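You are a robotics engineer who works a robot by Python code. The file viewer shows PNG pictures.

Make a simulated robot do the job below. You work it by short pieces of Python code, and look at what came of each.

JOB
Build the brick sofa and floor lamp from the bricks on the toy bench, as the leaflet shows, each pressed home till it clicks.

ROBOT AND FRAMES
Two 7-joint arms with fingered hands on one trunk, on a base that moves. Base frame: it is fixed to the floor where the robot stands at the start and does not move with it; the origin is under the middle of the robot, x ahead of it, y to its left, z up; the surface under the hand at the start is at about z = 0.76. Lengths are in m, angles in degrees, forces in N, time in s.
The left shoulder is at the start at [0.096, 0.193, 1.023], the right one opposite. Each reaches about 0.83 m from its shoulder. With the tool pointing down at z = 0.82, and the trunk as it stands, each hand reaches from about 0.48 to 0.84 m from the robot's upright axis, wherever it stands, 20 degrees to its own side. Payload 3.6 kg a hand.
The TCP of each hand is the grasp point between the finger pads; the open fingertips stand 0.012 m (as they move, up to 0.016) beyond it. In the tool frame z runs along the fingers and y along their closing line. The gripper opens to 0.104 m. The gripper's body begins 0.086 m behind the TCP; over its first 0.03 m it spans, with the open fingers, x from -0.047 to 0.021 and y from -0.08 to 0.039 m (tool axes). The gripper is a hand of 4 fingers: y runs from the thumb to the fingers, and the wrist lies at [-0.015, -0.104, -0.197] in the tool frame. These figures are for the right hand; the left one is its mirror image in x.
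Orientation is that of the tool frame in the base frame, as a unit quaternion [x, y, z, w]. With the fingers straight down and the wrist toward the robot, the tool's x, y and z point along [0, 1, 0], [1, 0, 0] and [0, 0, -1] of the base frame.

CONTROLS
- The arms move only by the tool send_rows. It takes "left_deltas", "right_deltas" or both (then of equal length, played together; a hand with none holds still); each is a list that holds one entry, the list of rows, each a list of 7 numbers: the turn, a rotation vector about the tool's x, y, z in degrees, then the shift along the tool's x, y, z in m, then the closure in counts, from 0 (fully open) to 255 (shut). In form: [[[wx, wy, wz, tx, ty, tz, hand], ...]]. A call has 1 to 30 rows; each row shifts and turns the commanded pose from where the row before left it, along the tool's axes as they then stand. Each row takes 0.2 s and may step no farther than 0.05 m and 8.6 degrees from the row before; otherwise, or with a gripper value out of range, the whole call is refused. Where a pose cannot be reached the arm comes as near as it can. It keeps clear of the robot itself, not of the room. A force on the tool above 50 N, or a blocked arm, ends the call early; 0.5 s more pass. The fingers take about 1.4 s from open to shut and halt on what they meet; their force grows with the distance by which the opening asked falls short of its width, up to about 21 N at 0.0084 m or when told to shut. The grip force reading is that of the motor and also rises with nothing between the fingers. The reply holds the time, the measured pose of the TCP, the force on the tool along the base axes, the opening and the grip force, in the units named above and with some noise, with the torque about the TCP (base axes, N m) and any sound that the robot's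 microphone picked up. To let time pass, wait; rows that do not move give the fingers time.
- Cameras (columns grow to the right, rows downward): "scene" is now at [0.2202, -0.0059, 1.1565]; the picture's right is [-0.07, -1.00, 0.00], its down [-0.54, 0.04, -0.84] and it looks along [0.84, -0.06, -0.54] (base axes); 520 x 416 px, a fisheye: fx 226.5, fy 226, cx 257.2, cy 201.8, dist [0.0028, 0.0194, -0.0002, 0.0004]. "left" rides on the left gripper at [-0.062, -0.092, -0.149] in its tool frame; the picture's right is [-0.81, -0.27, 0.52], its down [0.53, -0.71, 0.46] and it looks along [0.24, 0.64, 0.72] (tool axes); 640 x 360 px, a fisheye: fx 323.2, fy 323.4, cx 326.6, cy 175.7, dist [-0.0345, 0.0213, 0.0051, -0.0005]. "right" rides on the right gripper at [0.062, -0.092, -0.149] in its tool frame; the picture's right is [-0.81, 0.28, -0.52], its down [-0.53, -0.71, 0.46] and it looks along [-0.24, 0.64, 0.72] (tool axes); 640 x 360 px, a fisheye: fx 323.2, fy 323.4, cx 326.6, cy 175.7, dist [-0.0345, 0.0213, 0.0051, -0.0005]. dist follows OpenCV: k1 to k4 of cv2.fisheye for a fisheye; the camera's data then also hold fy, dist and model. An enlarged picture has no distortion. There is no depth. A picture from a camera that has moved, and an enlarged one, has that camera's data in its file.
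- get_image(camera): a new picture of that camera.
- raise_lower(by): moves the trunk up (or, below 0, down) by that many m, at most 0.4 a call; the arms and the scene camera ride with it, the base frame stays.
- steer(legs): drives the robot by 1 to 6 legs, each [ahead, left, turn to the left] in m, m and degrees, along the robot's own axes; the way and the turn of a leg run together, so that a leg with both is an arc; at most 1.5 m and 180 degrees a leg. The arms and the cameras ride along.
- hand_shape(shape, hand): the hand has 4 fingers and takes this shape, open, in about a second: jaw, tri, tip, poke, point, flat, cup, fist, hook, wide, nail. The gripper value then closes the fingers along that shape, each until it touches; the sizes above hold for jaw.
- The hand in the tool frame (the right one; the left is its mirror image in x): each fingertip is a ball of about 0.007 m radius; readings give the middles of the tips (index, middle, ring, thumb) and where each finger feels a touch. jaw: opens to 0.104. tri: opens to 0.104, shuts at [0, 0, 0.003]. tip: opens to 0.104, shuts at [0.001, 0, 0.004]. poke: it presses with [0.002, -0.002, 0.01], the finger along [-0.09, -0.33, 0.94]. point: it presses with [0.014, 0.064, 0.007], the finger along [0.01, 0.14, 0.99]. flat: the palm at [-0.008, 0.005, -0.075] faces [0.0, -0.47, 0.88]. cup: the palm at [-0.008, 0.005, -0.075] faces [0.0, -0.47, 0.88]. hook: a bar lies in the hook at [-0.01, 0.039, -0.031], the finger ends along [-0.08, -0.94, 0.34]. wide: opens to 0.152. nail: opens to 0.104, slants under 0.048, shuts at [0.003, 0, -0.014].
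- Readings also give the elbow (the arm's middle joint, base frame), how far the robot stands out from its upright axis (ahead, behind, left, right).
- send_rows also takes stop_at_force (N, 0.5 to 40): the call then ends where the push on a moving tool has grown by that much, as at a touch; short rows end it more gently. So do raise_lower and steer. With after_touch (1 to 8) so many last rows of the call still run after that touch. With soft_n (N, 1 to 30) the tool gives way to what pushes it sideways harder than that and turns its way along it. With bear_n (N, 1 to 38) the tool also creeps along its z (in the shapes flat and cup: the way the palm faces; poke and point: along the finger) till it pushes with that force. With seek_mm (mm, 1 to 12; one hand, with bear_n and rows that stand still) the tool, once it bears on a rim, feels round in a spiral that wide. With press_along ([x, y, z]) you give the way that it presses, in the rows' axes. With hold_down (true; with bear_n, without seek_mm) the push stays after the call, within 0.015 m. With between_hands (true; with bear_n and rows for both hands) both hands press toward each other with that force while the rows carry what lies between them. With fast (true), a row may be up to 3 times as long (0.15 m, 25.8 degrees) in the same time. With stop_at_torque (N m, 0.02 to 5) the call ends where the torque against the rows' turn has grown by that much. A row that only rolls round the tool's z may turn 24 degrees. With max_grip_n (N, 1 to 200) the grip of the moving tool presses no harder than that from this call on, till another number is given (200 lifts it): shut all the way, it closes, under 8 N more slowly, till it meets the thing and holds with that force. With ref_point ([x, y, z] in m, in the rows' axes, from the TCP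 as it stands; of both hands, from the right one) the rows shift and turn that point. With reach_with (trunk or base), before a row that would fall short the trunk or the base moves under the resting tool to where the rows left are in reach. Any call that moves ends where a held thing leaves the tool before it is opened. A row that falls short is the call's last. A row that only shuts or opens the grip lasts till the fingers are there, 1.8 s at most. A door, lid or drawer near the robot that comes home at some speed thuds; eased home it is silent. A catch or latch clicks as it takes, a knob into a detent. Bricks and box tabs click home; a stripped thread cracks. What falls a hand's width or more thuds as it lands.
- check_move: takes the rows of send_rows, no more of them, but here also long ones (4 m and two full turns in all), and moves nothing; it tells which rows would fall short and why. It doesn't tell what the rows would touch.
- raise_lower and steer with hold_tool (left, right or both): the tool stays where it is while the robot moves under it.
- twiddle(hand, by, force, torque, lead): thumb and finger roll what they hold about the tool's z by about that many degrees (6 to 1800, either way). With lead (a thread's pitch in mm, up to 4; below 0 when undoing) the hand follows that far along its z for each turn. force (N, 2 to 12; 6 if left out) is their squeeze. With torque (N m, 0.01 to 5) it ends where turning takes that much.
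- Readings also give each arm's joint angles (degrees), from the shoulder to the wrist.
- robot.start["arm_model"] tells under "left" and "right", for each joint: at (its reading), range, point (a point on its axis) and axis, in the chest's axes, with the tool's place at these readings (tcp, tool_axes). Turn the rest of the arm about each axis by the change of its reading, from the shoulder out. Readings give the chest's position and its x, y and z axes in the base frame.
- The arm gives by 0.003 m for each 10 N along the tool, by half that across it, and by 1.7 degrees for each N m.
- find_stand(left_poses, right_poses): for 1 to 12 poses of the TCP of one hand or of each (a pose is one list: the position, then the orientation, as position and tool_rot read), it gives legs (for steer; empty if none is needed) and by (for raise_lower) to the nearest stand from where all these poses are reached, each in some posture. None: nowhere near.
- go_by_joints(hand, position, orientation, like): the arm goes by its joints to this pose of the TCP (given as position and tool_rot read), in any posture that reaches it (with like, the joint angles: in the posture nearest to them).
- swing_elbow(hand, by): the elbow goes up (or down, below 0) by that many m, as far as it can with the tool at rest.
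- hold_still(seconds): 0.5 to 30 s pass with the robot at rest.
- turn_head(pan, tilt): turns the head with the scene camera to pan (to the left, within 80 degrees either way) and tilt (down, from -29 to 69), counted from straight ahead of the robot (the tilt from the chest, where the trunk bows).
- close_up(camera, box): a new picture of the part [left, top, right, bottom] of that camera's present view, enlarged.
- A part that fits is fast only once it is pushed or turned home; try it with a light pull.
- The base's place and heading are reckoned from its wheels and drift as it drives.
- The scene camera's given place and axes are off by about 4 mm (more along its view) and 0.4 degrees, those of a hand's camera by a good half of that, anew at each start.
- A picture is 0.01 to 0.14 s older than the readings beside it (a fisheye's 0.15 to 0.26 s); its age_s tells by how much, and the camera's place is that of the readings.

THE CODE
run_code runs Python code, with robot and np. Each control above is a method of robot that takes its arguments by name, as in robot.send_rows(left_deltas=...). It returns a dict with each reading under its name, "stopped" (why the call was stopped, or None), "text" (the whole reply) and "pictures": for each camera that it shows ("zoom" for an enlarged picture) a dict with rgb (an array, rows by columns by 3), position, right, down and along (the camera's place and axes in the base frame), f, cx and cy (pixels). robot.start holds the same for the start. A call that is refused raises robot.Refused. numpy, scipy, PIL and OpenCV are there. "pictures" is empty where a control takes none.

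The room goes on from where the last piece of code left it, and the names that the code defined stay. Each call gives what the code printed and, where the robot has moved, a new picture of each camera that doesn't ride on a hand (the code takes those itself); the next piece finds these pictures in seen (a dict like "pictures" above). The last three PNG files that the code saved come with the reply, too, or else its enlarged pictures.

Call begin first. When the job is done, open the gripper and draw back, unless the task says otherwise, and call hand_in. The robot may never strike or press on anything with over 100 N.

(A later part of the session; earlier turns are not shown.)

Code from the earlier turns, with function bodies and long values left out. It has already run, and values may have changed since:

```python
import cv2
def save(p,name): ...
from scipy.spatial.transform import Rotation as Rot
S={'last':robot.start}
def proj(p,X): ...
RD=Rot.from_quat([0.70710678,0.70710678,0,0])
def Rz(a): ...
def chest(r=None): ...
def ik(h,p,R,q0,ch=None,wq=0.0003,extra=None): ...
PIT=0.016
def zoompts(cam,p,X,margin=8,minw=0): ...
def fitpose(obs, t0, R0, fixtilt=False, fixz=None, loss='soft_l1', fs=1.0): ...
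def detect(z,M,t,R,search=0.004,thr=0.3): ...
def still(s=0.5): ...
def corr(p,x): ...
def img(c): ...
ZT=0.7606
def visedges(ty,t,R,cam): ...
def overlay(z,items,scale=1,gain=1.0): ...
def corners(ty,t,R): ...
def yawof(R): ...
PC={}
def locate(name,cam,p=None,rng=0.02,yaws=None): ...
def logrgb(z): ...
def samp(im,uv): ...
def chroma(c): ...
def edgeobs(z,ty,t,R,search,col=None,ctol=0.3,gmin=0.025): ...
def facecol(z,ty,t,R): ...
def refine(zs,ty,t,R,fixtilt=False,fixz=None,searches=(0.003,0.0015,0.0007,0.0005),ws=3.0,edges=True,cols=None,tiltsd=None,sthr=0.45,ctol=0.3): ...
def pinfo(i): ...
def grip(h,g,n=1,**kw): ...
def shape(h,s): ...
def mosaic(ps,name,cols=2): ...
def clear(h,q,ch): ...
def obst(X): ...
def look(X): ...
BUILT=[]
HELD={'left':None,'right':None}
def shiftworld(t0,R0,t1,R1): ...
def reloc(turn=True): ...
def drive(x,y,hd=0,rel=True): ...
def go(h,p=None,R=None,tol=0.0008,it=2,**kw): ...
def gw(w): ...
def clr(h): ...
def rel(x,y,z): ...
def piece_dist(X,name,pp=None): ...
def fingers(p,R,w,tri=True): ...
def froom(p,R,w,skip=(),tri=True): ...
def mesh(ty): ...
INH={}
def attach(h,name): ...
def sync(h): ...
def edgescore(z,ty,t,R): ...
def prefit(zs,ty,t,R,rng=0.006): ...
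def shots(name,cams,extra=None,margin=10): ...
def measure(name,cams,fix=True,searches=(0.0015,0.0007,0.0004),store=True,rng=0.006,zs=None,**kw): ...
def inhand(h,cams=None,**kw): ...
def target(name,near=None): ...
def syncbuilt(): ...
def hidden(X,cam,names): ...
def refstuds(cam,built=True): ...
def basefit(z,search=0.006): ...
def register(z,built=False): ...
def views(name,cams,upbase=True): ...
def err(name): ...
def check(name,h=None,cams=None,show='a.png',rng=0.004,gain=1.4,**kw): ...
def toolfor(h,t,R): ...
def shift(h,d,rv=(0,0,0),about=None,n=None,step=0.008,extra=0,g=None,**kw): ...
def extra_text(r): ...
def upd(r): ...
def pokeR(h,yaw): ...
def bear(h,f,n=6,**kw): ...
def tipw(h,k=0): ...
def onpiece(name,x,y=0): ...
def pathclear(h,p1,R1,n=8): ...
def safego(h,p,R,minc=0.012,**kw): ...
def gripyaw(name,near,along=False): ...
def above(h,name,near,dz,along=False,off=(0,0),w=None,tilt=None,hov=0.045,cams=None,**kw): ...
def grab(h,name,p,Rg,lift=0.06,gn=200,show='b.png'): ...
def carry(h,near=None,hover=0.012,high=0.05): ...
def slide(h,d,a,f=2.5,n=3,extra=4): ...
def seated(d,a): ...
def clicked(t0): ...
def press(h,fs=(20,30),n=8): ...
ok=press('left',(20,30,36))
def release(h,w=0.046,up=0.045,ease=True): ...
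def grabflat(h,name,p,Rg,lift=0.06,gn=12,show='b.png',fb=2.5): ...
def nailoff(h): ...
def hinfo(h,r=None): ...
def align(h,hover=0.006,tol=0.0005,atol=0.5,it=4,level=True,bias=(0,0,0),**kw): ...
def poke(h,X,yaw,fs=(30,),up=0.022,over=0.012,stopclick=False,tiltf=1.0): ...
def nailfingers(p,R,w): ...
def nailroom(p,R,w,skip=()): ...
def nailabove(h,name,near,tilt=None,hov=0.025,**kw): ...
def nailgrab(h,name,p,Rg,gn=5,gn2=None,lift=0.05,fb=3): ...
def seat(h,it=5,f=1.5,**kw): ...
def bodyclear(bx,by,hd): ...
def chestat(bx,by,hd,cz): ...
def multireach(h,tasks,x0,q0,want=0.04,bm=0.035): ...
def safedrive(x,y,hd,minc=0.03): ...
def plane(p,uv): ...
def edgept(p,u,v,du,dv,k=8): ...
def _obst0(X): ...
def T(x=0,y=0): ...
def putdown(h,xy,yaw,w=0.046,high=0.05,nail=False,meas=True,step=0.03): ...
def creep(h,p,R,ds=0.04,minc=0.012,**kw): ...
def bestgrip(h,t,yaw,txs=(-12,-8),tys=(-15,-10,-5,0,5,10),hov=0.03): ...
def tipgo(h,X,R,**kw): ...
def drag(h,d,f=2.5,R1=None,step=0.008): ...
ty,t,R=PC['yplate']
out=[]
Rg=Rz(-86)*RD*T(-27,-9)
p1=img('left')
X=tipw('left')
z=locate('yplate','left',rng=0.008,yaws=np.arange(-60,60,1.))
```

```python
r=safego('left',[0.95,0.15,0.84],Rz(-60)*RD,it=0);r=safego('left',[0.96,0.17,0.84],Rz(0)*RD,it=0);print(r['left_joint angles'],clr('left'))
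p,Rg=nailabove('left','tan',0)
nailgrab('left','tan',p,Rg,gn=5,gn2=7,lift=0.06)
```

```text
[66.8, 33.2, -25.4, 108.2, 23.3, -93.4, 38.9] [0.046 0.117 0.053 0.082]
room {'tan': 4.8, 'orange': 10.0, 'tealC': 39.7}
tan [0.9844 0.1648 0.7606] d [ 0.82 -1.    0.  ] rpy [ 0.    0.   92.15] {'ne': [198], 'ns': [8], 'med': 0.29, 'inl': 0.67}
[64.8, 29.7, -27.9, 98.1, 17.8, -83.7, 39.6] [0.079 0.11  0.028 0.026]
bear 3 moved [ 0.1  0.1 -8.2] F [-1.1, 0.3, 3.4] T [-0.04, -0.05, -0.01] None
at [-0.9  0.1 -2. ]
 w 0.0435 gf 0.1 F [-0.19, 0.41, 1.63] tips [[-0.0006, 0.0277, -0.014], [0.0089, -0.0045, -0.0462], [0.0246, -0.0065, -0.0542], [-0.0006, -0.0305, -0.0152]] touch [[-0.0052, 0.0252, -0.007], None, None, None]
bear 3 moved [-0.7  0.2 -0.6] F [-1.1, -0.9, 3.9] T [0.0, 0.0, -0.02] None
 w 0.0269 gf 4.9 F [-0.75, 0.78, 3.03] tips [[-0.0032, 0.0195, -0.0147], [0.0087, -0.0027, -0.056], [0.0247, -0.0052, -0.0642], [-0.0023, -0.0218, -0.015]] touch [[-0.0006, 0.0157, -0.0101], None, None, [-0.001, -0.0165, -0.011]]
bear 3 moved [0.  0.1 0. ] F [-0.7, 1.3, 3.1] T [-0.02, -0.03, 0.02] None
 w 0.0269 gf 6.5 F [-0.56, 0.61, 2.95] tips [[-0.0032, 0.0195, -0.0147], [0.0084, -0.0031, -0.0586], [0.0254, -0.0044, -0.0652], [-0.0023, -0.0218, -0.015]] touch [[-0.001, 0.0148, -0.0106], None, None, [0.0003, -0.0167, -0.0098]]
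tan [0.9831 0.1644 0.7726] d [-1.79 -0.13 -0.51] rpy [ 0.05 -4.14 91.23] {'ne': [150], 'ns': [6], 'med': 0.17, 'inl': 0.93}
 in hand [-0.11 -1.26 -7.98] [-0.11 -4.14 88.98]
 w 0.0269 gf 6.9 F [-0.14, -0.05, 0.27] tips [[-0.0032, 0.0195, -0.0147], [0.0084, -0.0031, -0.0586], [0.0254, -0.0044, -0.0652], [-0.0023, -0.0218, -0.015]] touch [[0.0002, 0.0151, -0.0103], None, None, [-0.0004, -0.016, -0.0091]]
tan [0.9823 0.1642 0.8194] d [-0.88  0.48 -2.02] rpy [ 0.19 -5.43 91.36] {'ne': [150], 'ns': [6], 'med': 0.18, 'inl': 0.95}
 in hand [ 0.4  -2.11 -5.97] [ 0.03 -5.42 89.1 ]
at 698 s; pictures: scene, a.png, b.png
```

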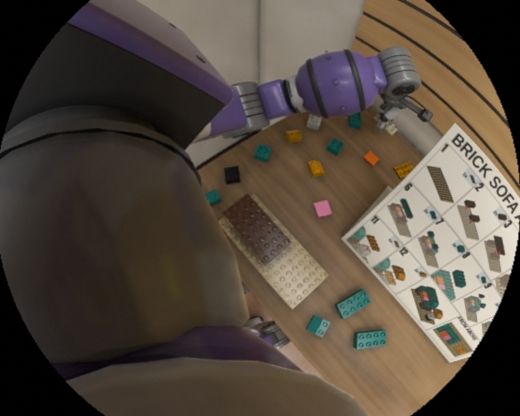

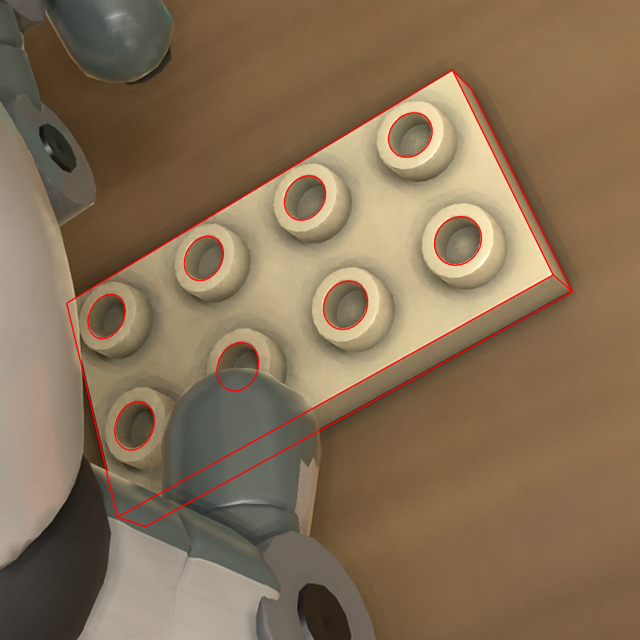

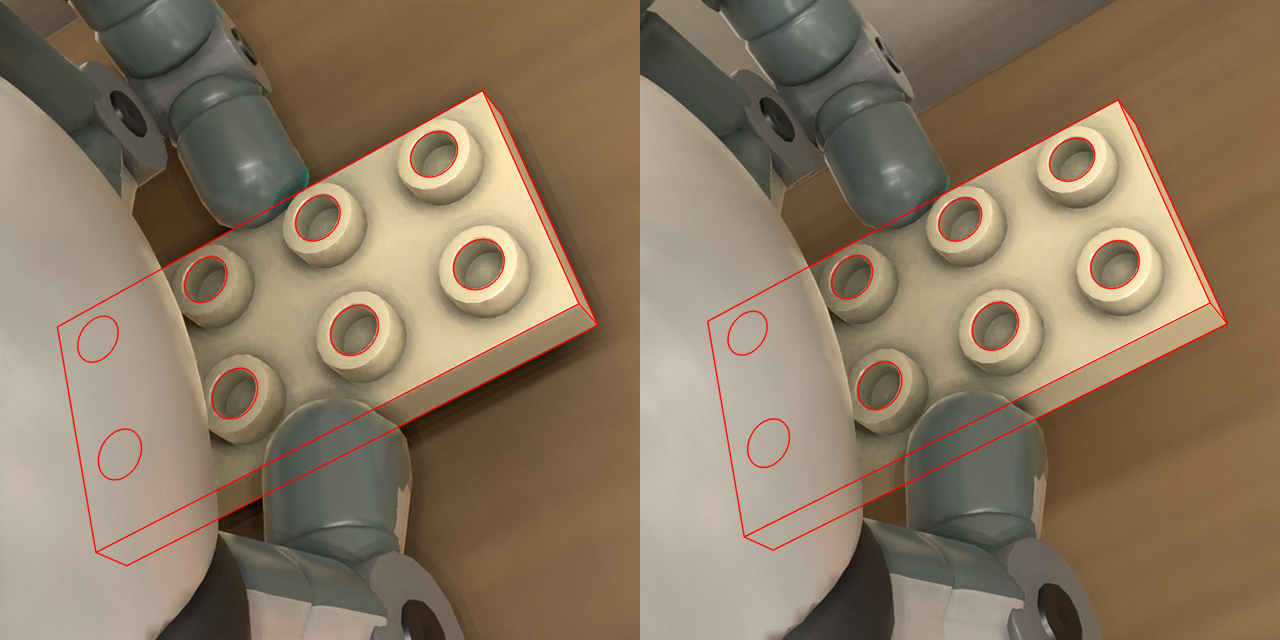

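```python
r=shift('left',[0,0.03,0.035],step=0.01);safedrive(0.08,-0.02,0);z=reloc();zs,m=inhand('left')
tt,Rt=target('tan');p,R=toolfor('left',tt+[0,0,0.025],Rt)
r=safego('left',p,R,step=0.012,astep=4,it=0);hinfo('left');print(r['left_joint angles'])
d,a=align('left',hover=0.007,it=3)
r=bear('left',1.5,n=12);d,a,zs=check('tan','left');hinfo('left')
```

```text
drive clearance [0.031 0.16  0.059]
base [0.0709, -0.024, 0.4] None
reloc [-1.6565 -2.5353  0.    ] -0.13 44 0.03
tan [0.6667 0.2268 0.8544] d [ 0.48 -2.45 -0.22] rpy [  0.21  -6.32 101.79] {'ne': [151], 'ns': [6], 'med': 0.2, 'inl': 0.93}
 in hand [-2.1  -2.17 -5.74] [ 0.04 -6.31 89.15]
 w 0.0269 gf 6.6 F [0.31, 0.29, -0.35] tips [[-0.0032, 0.0195, -0.0147], [0.0084, -0.0031, -0.0586], [0.0254, -0.0044, -0.0652], [-0.0023, -0.0218, -0.015]] touch [[-0.0002, 0.0152, -0.0097], None, None, [-0.0013, -0.0155, -0.0094]]
[47.3, 37.9, -17.5, 128.0, 29.0, -89.6, 39.5]
tan off target mm [ 0.4   0.16 25.18] deg [0.71 0.28 0.03] {'ne': [146, 139], 'ns': [5, 6], 'med': 0.25, 'inl': 0.88}
tan off target mm [0.17 0.82 6.89] deg [ 0.7  -0.14  0.05] {'ne': [149, 138], 'ns': [5, 6], 'med': 0.19, 'inl': 0.89}
tan off target mm [0.3  0.61 7.06] deg [ 0.33 -0.37  0.07] {'ne': [155, 132], 'ns': [5, 6], 'med': 0.21, 'inl': 0.86}
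tan off target mm [-0.47 -0.59  7.03] deg [0.14 0.24 0.02] {'ne': [142, 129], 'ns': [5, 6], 'med': 0.23, 'inl': 0.87}
bear 1.5 moved [ 0.7 -0.2 -1.9] F [0.5, 1.0, 2.4] T [-0.02, -0.01, -0.02] None
tan off target mm [ 0.39 -0.08  3.14] deg [ 0.09 -0.12  0.03] {'ne': [159, 133], 'ns': [5, 6], 'med': 0.23, 'inl': 0.86}
 w 0.0269 gf 7.2 F [0.09, 0.34, 0.92] tips [[-0.0032, 0.0195, -0.0147], [0.0084, -0.0031, -0.0586], [0.0254, -0.0044, -0.0652], [-0.0023, -0.0218, -0.015]] touch [[-0.0002, 0.0149, -0.0102], None, None, [-0.0006, -0.0164, -0.0084]]
at 714 s; pictures: scene, a.png
```

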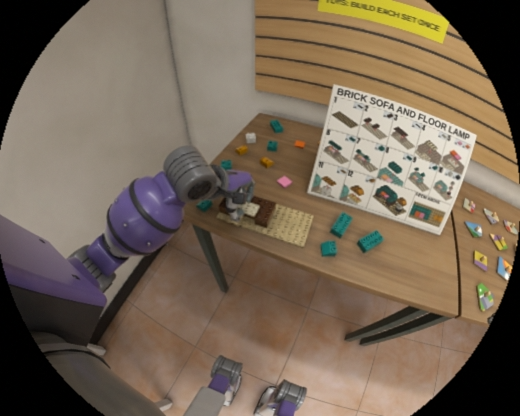

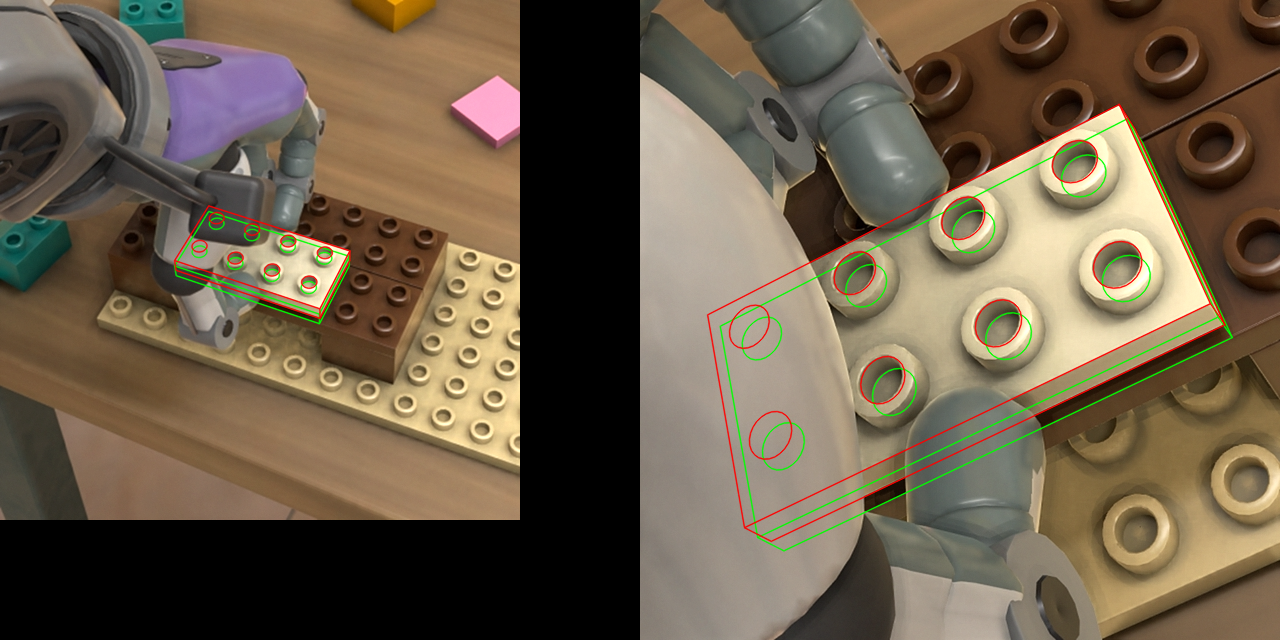

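```python
def nailrelease(h,w=0.042,up=0.035):
    n=HELD[h];grip(h,255,3,max_grip_n=3);release(h,w=w,up=up,ease=False);return check(n,cams=['scene',h],show='b.png')
d,a,zs=nailrelease('left');assert seated(d*[0.6,0.6,1],a)
shape('left','poke');still(1)
ok=poke('left',onpiece('tan',0,0),-45,fs=(15,30));d,a,zs=check('tan',cams=['scene','left']);print(ok)
```

```text
base moved [-1.45  0.91  0.  ] 0.52 (44, 0.030609461317538944)
tan off target mm [-0.04 -0.15  3.72] deg [ 0.05 -0.33  0.06] {'ne': [205, 188], 'ns': [6, 7], 'med': 0.21, 'inl': 0.89}
Traceback (most recent call last):
  File "code96", line 4, in <module>
    d,a,zs=nailrelease('left');assert seated(d*[0.6,0.6,1],a)
                                      ~~~~~~^^^^^^^^^^^^^^^^^
AssertionError
at 719 s; pictures: scene, b.png
```

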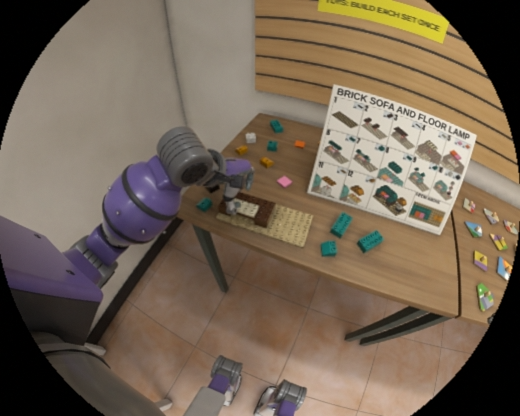

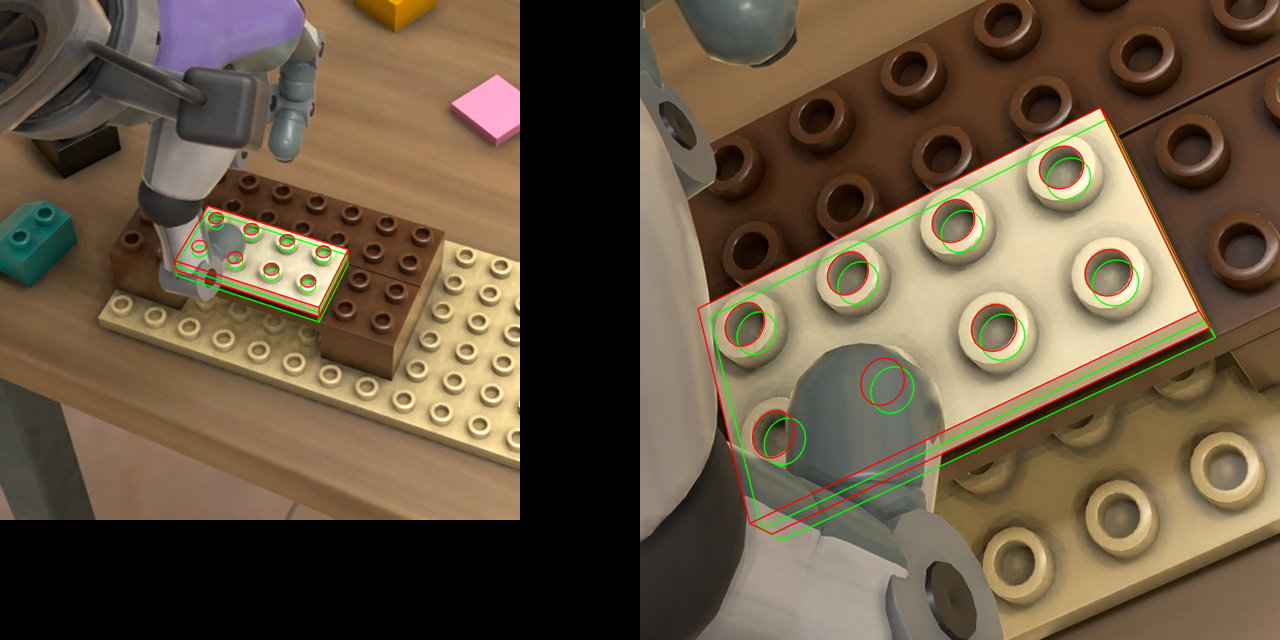

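```python
shape('left','poke');still(1)
ok=poke('left',onpiece('tan',0,0),-45,fs=(15,30));d,a,zs=check('tan',cams=['scene','left']);print(ok)
```

```text
bear 3 moved [ 0.5 -1.2 -1.7] F [-1.0, -0.3, 4.2] T [-0.04, 0.03, 0.01] None
  tip vs point [ 1.3 -1.8 11.5]
bear 15 moved [ 0.4  1.8 -2.3] F [0.1, 1.2, 14.4] T [-0.07, -0.01, 0.01] None
  tip vs point [ 1.7 -0.   9.2]
  >> 732.4 ['heard: click']
bear 30 moved [-0.7  0.  -2.7] F [-4.0, 0.2, 29.3] T [-0.15, -0.07, -0.04] None
  tip vs point [1.1 0.7 4.8]
bear 2 moved [-1.8 -0.3  0. ] F [0.4, -0.8, 0.8] T [-0.04, -0.02, 0.01] None
 base moved [-7.02  5.62  0.  ] 0.65 (44, 0.045484659942673034)
tan off target mm [ 1.78 -5.41  9.49] deg [-0.18  6.97 -5.64] {'ne': [160, 99], 'ns': [1, 3], 'med': 1.25, 'inl': 0.42}
True
at 736 s; pictures: scene, a.png
```

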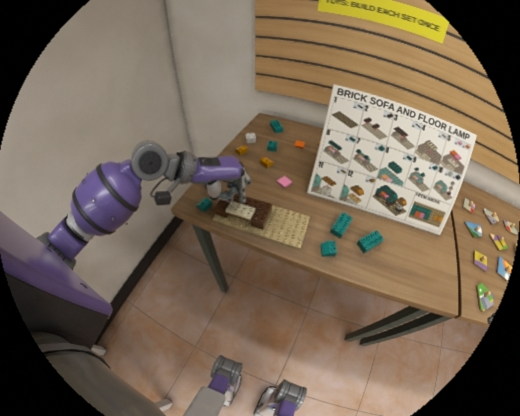

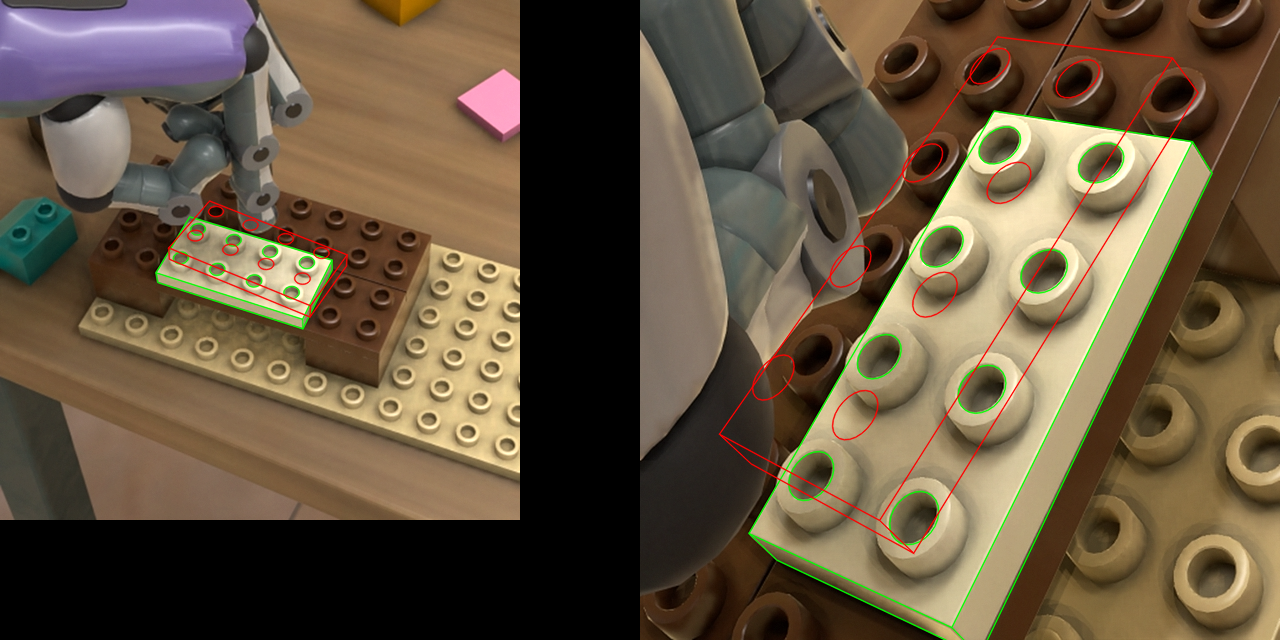

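```python
BUILT.append('tan');syncbuilt()
def basefit(z,search=0.0075):
    ty,t,R=PC['base'];M=R.inv().apply(refstuds(z['position'],False)-t)
    m,u,s=detect(z,M,t,R,search=search,thr=0.6)
    if len(m)<6: return None
    t,R,e=fitpose([(z,m,u)],t,R,fs=0.15,fixtilt=True,loss='cauchy',fixz=t[2])
    # lattice check on the free corner studs
    Mc=M[(M[:,0]>0.07)|(M[:,1]<-0.035)];best=None
    for a,b in [(0,0),(1,0),(-1,0),(0,1),(0,-1),(1,1),(-1,1),(1,-1),(-1,-1)]:
        tt=t+R.apply([a*PIT,b*PIT,0]);k=len(detect(z,Mc,tt,R,search=0.001,thr=0.6)[0])
        if best is None or k>best[0]+1: best=(k,tt,a,b)
        if (a,b)==(0,0) and k>=len(Mc)-1: break
    if best[2:]!=(0,0): print(' LATTICE SHIFT',best[2:])
    t=best[1];m,u,s=detect(z,M,t,R,search=0.0012,thr=0.6);t,R,e=fitpose([(z,m,u)],t,R,fs=0.15,loss='cauchy',fixtilt=True,fixz=t[2])
    return t,R,len(m),float(np.median(abs(e)))
def views(name,cams,upbase=True):
    zs=[]
    for c in cams:
        p=img(c);H,W=p['rgb'].shape[:2];X=refstuds(p['position'],False)
        if c!='scene':
            uv=proj(p,X);X=X[(uv[:,0]>0)&(uv[:,0]<W)&(uv[:,1]>0)&(uv[:,1]<H)&((uv[:,0]>300) if c=='left' else (uv[:,0]<350))]
        x=None
        if len(X)>3:
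            zb=zoompts(c,p,X,margin=10,minw=W/6)
            if c=='scene' and upbase:
                b=basefit(zb)
                if b is not None:
                    _,t0,R0=PC['base'];d=(b[0]-t0)*1000;dy=yawof(b[1])-yawof(R0)
                    if np.linalg.norm(d)>0.7 or abs(dy)>0.2: print(' base moved',d.round(2),round(dy,2),b[2:])
                    if name not in HELD.values(): dR=b[1]*R0.inv();PC[name][1]=dR.apply(PC[name][1]-t0)+b[0];PC[name][2]=dR*PC[name][2]
                    PC['base'][1],PC['base'][2]=b[0],b[1];syncbuilt()
            x,n,e=register(zb,built=(c!='scene'))
        if x is None: print(' ',c,'NOT registered');continue
        if e>0.25 or n<10: print(' ',c,'reg',n,round(e,2),(x[:3]*1000).round(1))
        zs.append(corr(zoompts(c,p,corners(*PC[name]),margin=10,minw=W/6),x))
    return zs
r=safego('left',[0.6,0.22,0.87],Rz(-60)*RD,it=0);safedrive(0.30,0.04,0);reloc()
p,Rg=nailabove('left','orange',-88,rng=0.005)
```

```text
drive clearance [0.148 0.144 0.055]
base [0.3021, 0.0437, -0.2] None
reloc [ 0.0501 -1.4619  0.    ] -0.06 27 0.06
room {'orange': 5.5, 't22B': 27.9, 'yplate': 28.7}
orange [0.906  0.1262 0.7606] d [ 2.31 -0.58  0.  ] rpy [0.   0.   1.81] {'ne': [95], 'ns': [0], 'med': 0.74, 'inl': 0.69}
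[86.8, 19.9, -40.1, 60.1, 77.0, -83.6, -65.3] [0.131 0.108 0.111 0.025]
at 749 s; pictures: scene, a.png
```

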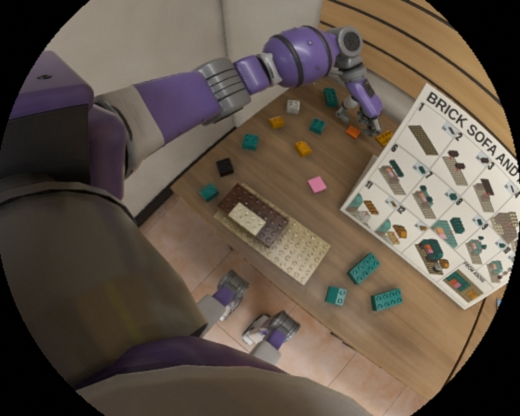

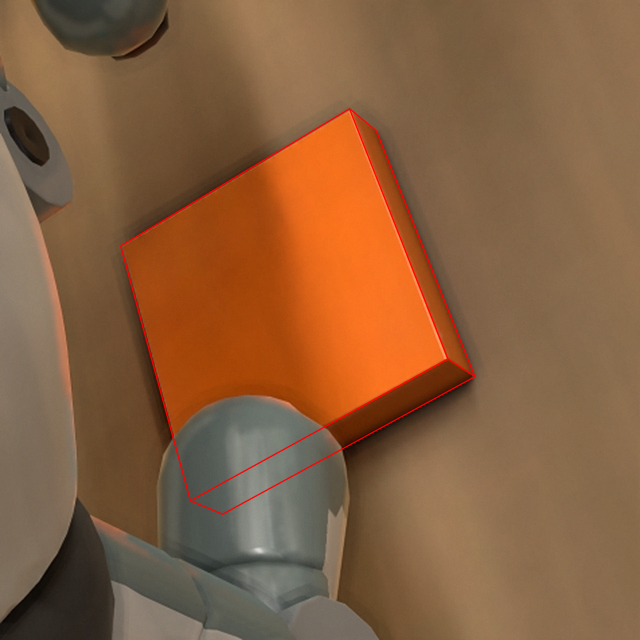

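```python
nailgrab('left','orange',p,Rg,gn=5,gn2=7,lift=0.06)
```

```text
bear 3 moved [-1.   0.  -6.3] F [-0.2, -0.2, 3.7] T [-0.04, 0.0, 0.0] None
at [-0.5  0.5 -0.9]
 w 0.0431 gf 0.0 F [-0.14, 0.05, 1.29] tips [[-0.0006, 0.0281, -0.014], [0.0085, -0.0039, -0.047], [0.0256, -0.007, -0.0554], [-0.0006, -0.0294, -0.0151]] touch [[-0.005, 0.0253, -0.0065], None, None, [0.002, -0.0239, -0.0074]]
bear 3 moved [ 0.5  0.  -0.4] F [-0.4, 1.3, 2.9] T [-0.04, 0.0, 0.0] None
 w 0.0271 gf 5.5 F [-0.15, -0.06, 3.14] tips [[-0.0035, 0.0196, -0.0141], [0.009, -0.0039, -0.0568], [0.0262, -0.0052, -0.0645], [-0.0019, -0.0224, -0.015]] touch [[-0.0008, 0.0144, -0.0101], None, None, [-0.0006, -0.0167, -0.0107]]
bear 3 moved [0.1 0.  0. ] F [1.3, -0.1, 3.9] T [0.02, 0.01, 0.01] None
 w 0.0271 gf 7.4 F [0.29, 0.13, 2.69] tips [[-0.0035, 0.0196, -0.0141], [0.0088, -0.0028, -0.0575], [0.026, -0.0037, -0.0649], [-0.0019, -0.0224, -0.015]] touch [[-0.0007, 0.0152, -0.0104], None, None, [0.0002, -0.0159, -0.0101]]
orange [0.9073 0.1209 0.76  ] d [  1.39  -5.75 -10.63] rpy [-6.72  0.57 -1.95] {'ne': [95], 'ns': [0], 'med': 0.31, 'inl': 0.62}
 in hand [1.4  6.04 3.32] [-6.83  0.56 86.1 ]
 w 0.0268 gf 7.4 F [0.05, 0.2, -0.3] tips [[-0.0035, 0.0196, -0.0141], [0.0088, -0.0028, -0.0575], [0.026, -0.0037, -0.0649], [-0.0019, -0.0224, -0.015]] touch [[-0.0004, 0.0154, -0.0101], None, None, [0.0002, -0.0162, -0.0085]]
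orange [0.9091 0.1189 0.8039] d [ 2.71 -2.82 -5.85] rpy [-8.56 -0.54 -2.14] {'ne': [103], 'ns': [0], 'med': 0.23, 'inl': 0.78}
 in hand [4.01 8.96 9.16] [-8.67 -0.55 85.91]
at 763 s; pictures: scene, b.png
```

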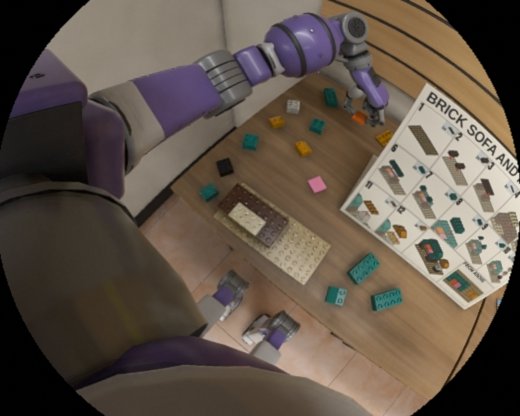

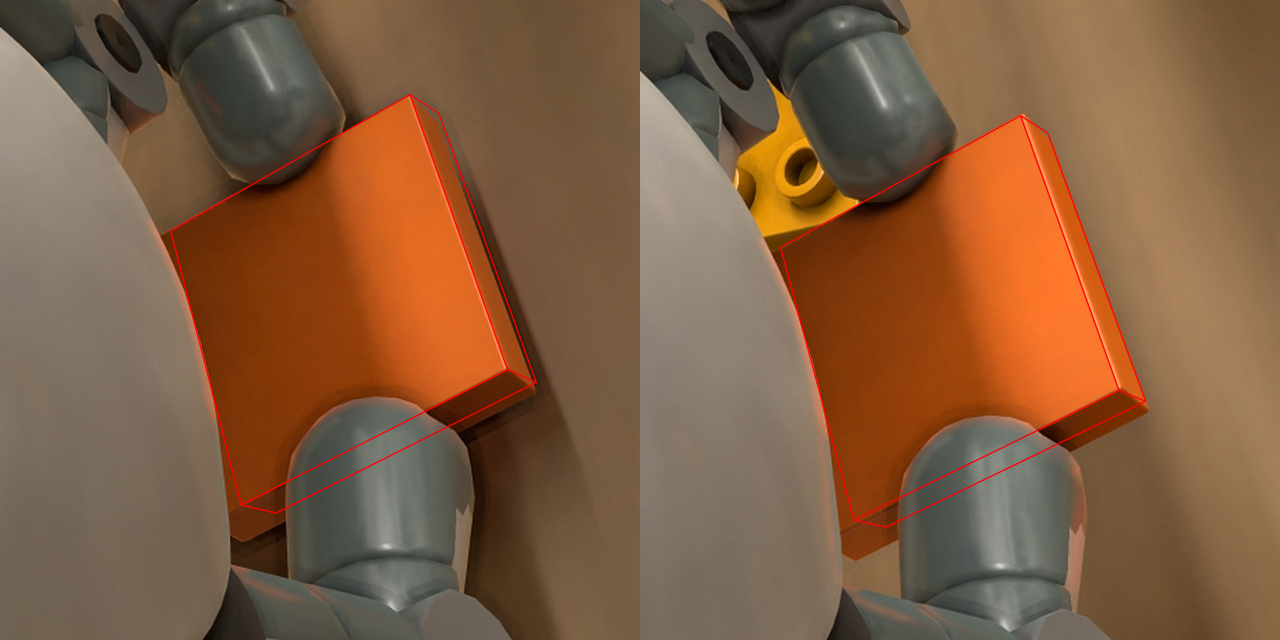

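```python
_edgeobs0=edgeobs
MASKHAND={'on':False}
def edgeobs(z,ty,t,R,search,col=None,ctol=0.3,gmin=0.025):
    E=_edgeobs0(z,ty,t,R,search,col,ctol,gmin)
    if MASKHAND['on'] and len(E):
        im=z['rgb'].astype(np.float32);bad=np.zeros(len(E),bool)
        for k in (4,8):
            c=samp(im,E[:,3:5]+k*E[:,5:7]);sat=(c.max(1)-c.min(1))/(c.max(1)+1);bad|=(sat<0.17)|(c[:,1]>c[:,0]*0.97)
        E=E[~bad]
    if len(E):
        others=[n for n in BUILT if np.linalg.norm(PC[n][1]-t)>0.004];X=t+R.apply(E[:,:3]);d=z['position']-X;X=X+0.005*d/np.linalg.norm(d,axis=1)[:,None]
        E=E[~hidden(X,z['position'],others)]
    return E
MASKHAND['on']=True
INH['left']=(np.array([0,-0.0012,-0.0068]),RD.inv()*Rz(90));sync('left')
r=shift('left',[0,0.03,0.035],step=0.01);safedrive(0.08,-0.02,0);z=reloc()
tt,Rt=target('orange',near=90);p,R=toolfor('left',tt+[0,0,0.02],Rt)
r=safego('left',p,R,step=0.012,astep=4,it=0);hinfo('left');sync('left')
VP=(np.array([0.60,-0.06,0.85]),Rz(80)*RD)
r=safego('right',[0.52,-0.2,0.92],Rz(50)*RD,it=0);r=safego('right',*VP,it=0);print(r['right_joint angles'],clr('right'))
p=img('right');save({'rgb':overlay(p,[PC[n] for n in ('base','orange','tan')],scale=2)},'c.png')
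zs=views('orange',['scene','left','right']);mosaic([overlay(z,[PC['orange']]) for z in zs],'a.png',3)
```

```text
drive clearance [0.01  0.145 0.051]
Traceback (most recent call last):
  File "code100", line 17, in <module>
    r=shift('left',[0,0.03,0.035],step=0.01);safedrive(0.08,-0.02,0);z=reloc()
                                             ~~~~~~~~~^^^^^^^^^^^^^^
  File "code79", line 9, in safedrive
    if m.min()<minc: raise RuntimeError('drive unsafe')
                     ^^^^^^^^^^^^^^^^^^^^^^^^^^^^^^^^^^
RuntimeError: drive unsafe
at 764 s; pictures: scene
```

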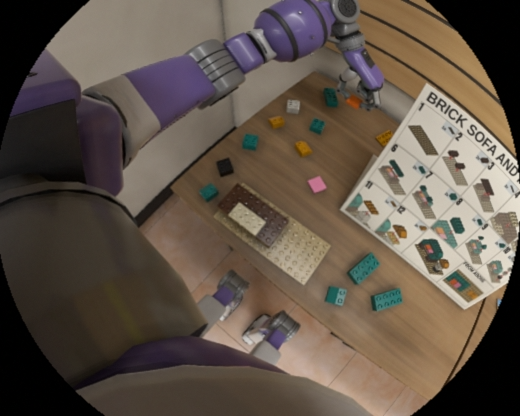

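```python
r=safego('left',[0.85,0.23,0.855],Rz(-60)*RD,step=0.012,astep=4,it=0);safedrive(0.08,-0.02,0);z=reloc()
tt,Rt=target('orange',near=90);p,R=toolfor('left',tt+[0,0,0.02],Rt)
r=safego('left',p,R,step=0.012,astep=4,it=0);hinfo('left');sync('left')
VP=(np.array([0.60,-0.06,0.85]),Rz(80)*RD)
r=safego('right',[0.52,-0.2,0.92],Rz(50)*RD,it=0);r=safego('right',*VP,it=0);print(r['right_joint angles'],clr('right'))
p=img('right');save({'rgb':overlay(p,[PC[n] for n in ('base','orange','tan')],scale=2)},'c.png')
zs=views('orange',['scene','left','right']);mosaic([overlay(z,[PC['orange']]) for z in zs],'a.png',3)
```

```text
drive clearance [0.091 0.147 0.051]
base [0.0779, -0.0281, 0.2] None
reloc [-1.4692  0.5836  0.    ] 0.09 44 0.04
 w 0.0268 gf 6.8 F [-0.03, 0.03, 0.53] tips [[-0.0035, 0.0196, -0.0141], [0.0088, -0.0028, -0.0575], [0.026, -0.0037, -0.0649], [-0.0019, -0.0224, -0.015]] touch [[-0.0007, 0.0147, -0.0101], None, None, [0.0006, -0.0163, -0.0093]]
[88.7, 31.9, -52.2, 95.7, 80.4, -76.3, -29.3] [0.097 0.125 0.409 0.094]
at 779 s; pictures: scene, c.png, a.png
```

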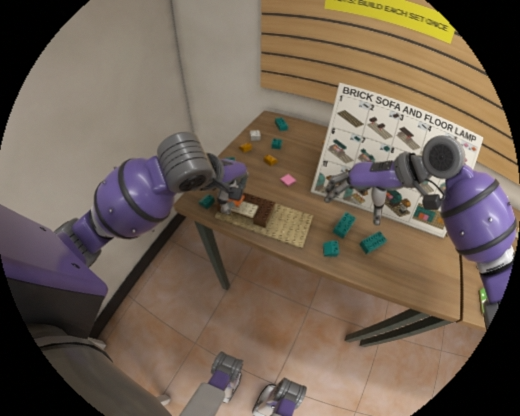

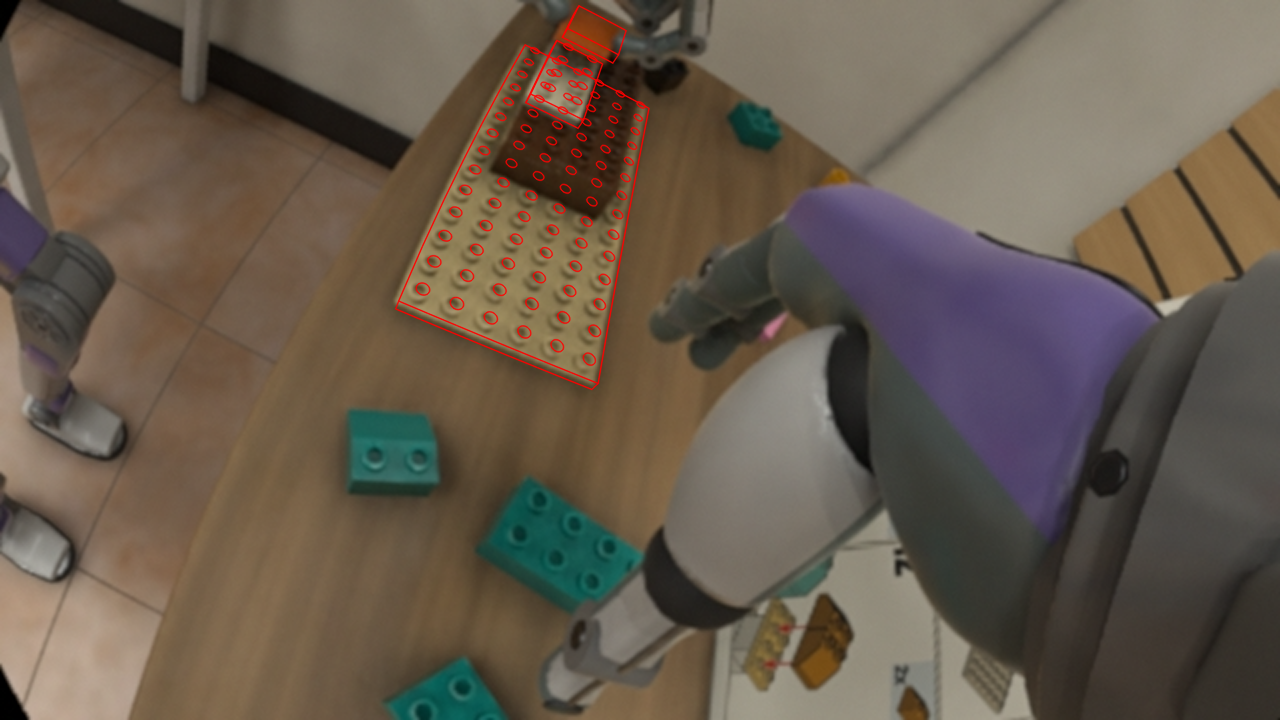

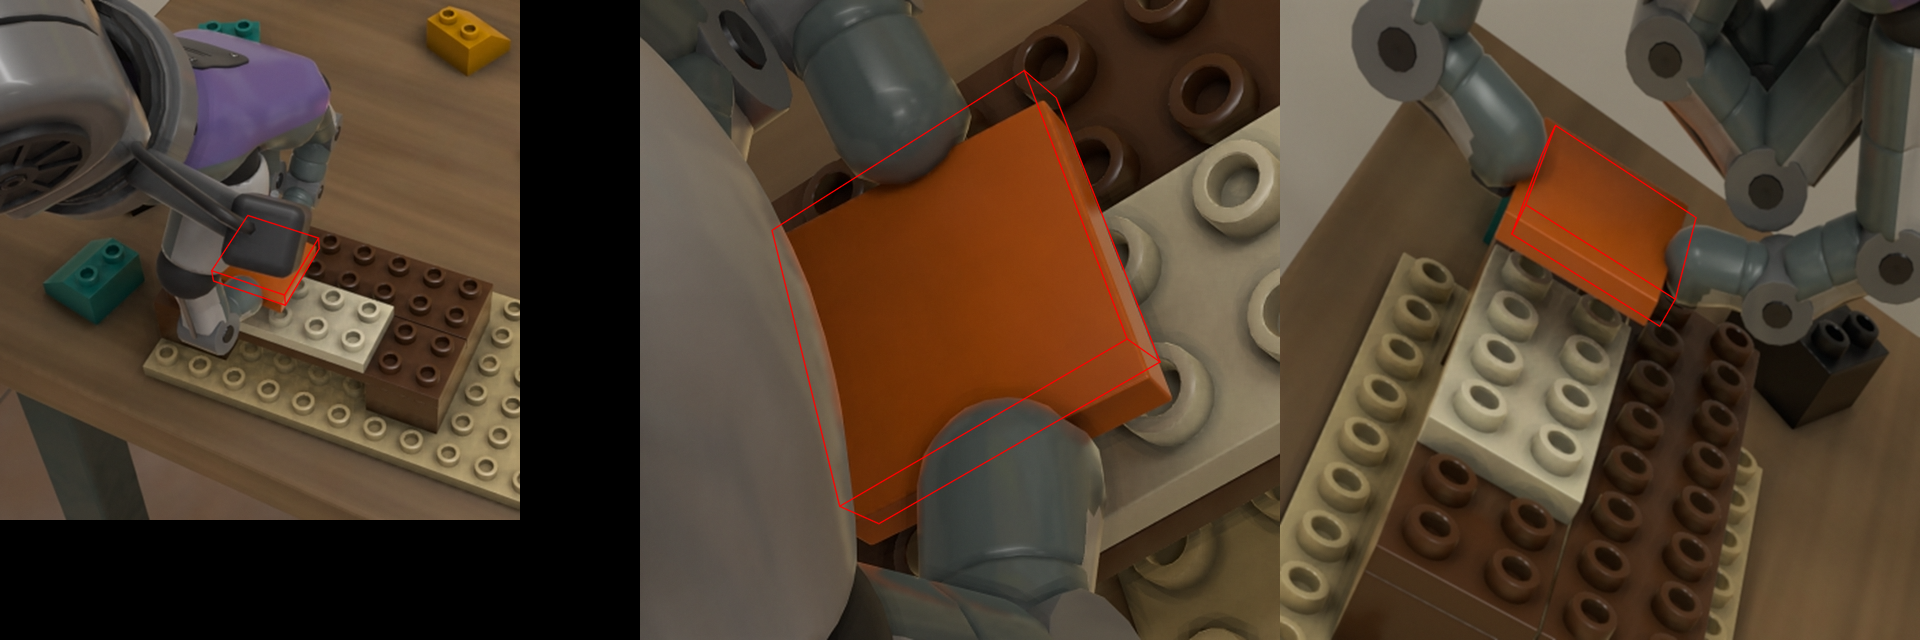

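```python
VP=(np.array([0.60,-0.05,0.86]),Rz(80)*RD*T(-14,0));r=safego('right',*VP,it=0)
def colmap(z,col,sd=0.16):
    return np.exp(-0.5*(np.linalg.norm(chroma(logrgb(z))-col,axis=2)/sd)**2).astype(np.float32)
def tileprefit(zs,ty,t,R,rng):
    maps=[cv2.GaussianBlur(colmap(z,facecol(z,ty,t,R)),(0,0),2) for z in zs]
    sil=[]
    for z in zs:
        M=[];Cn=[]
        for a,b,cs in visedges(ty,t,R,z['position']):
            if len(cs)==1: k=max(3,int(np.linalg.norm(b-a)/0.002));M+=list(a+np.linspace(0.1,0.9,k)[:,None]*(b-a));Cn+=[(a,b)]*k
        M=np.array(M);u=proj(z,t+R.apply(M));d=np.array([np.diff(proj(z,t+R.apply(np.array(c))),axis=0)[0] for c in Cn]);d/=np.linalg.norm(d,axis=1)[:,None]
        nn=np.stack([-d[:,1],d[:,0]],1);nn*=np.sign(((u-u.mean(0))*nn).sum(1))[:,None];sil.append((M,nn))
    def score(x,w):
        tt=t+x[:3];RR=Rot.from_rotvec(x[3:])*R;s=0
        for z,mp,(M,nn) in zip(zs,maps,sil):
            u=proj(z,tt+RR.apply(M));k=w*z['f']/np.linalg.norm(t-z['position']);s+=(samp(mp,u-nn*k)-samp(mp,u+nn*k)).mean()
        return s
    x=np.zeros(6)
    for w,st in ((0.003,0.0015),(0.0015,0.0007),(0.0007,0.0003)):
        for rep in range(12):
            best=(score(x,w),x)
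            for i in range(6):
                for sg in (-1,1):
                    y=x.copy();y[i]+=sg*st*(1 if i<3 else 30)
                    if abs(y[:3]).max()>rng+0.001 or abs(y[3:]).max()>0.15: continue
                    s=score(y,w)
                    if s>best[0]+1e-4: best=(s,y)
            if best[1] is x: break
            x=best[1]
    return t+x[:3],Rot.from_rotvec(x[3:])*R
_prefit0=prefit
def prefit(zs,ty,t,R,rng=0.006):
    return tileprefit(zs,ty,t,R,rng) if ty=='t22' and len(zs)>1 else _prefit0(zs,ty,t,R,rng)
_views0=views
def views(name,cams,upbase=True):
    zs=_views0(name,cams,upbase)
    return [z for z in zs if z['cam']!='scene'] if (PC[name][0]=='t22' and name in HELD.values()) else zs
C3=['scene','left','right']
d,a,zs=check('orange','left',cams=C3,gain=1.2);d,a,zs=check('orange','left',cams=C3,gain=1.2)
```

```text
orange off target mm [-1.18  0.05 17.48] deg [-3.51 -2.66 -1.74] {'ne': [58, 83], 'ns': [0, 0], 'med': 0.69, 'inl': 0.64}
orange off target mm [-1.25  1.94 19.44] deg [ 6.72 -1.71 -1.28] {'ne': [68, 103], 'ns': [0, 0], 'med': 0.53, 'inl': 0.67}
at 780 s; pictures: scene, a.png
```

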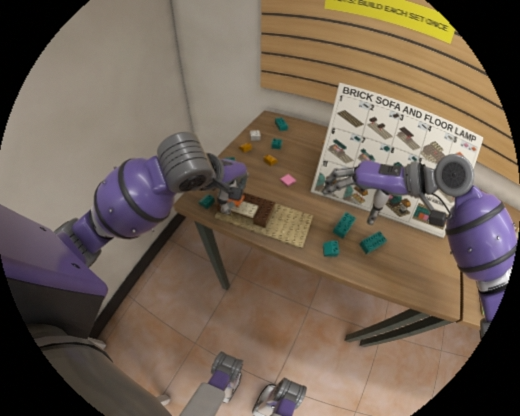

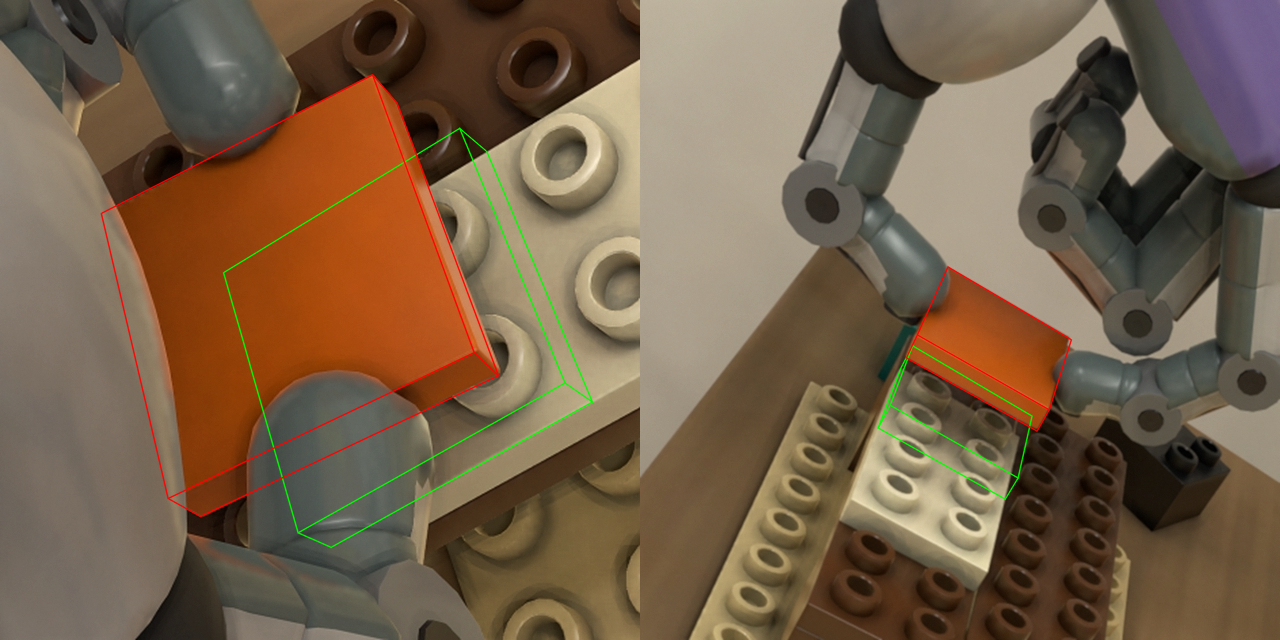

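```python
def showE(zs,ty,t,R,Es,name='a.png',sc=2.4,half=210):
    ims=[]
    for z,E in zip(zs,Es):
        im=overlay(z,[(ty,t,R,(0,255,255))],scale=sc,gain=1.3)
        for e in E: cv2.circle(im,tuple(((e[3:5]+0.5)*sc).round().astype(int)),2,(0,0,255),-1)
        c=(proj(z,t)[0]*sc).astype(int);hh=int(half*sc);ims.append(im[max(0,c[1]-hh):c[1]+hh,max(0,c[0]-hh):c[0]+hh])
    mosaic(ims,name,2)
ty,t,R=PC['orange'];t1,R1,i=refine(zs,ty,t,R,searches=(0.0012,0.0006,0.0004));print(t1-t,pinfo(i));showE(zs,ty,t1,R1,i['E'])
```

```text
[-0. -0.  0.] {'ne': [68, 103], 'ns': [0, 0], 'med': 0.55, 'inl': 0.69}
at 780 s; pictures: a.png
```

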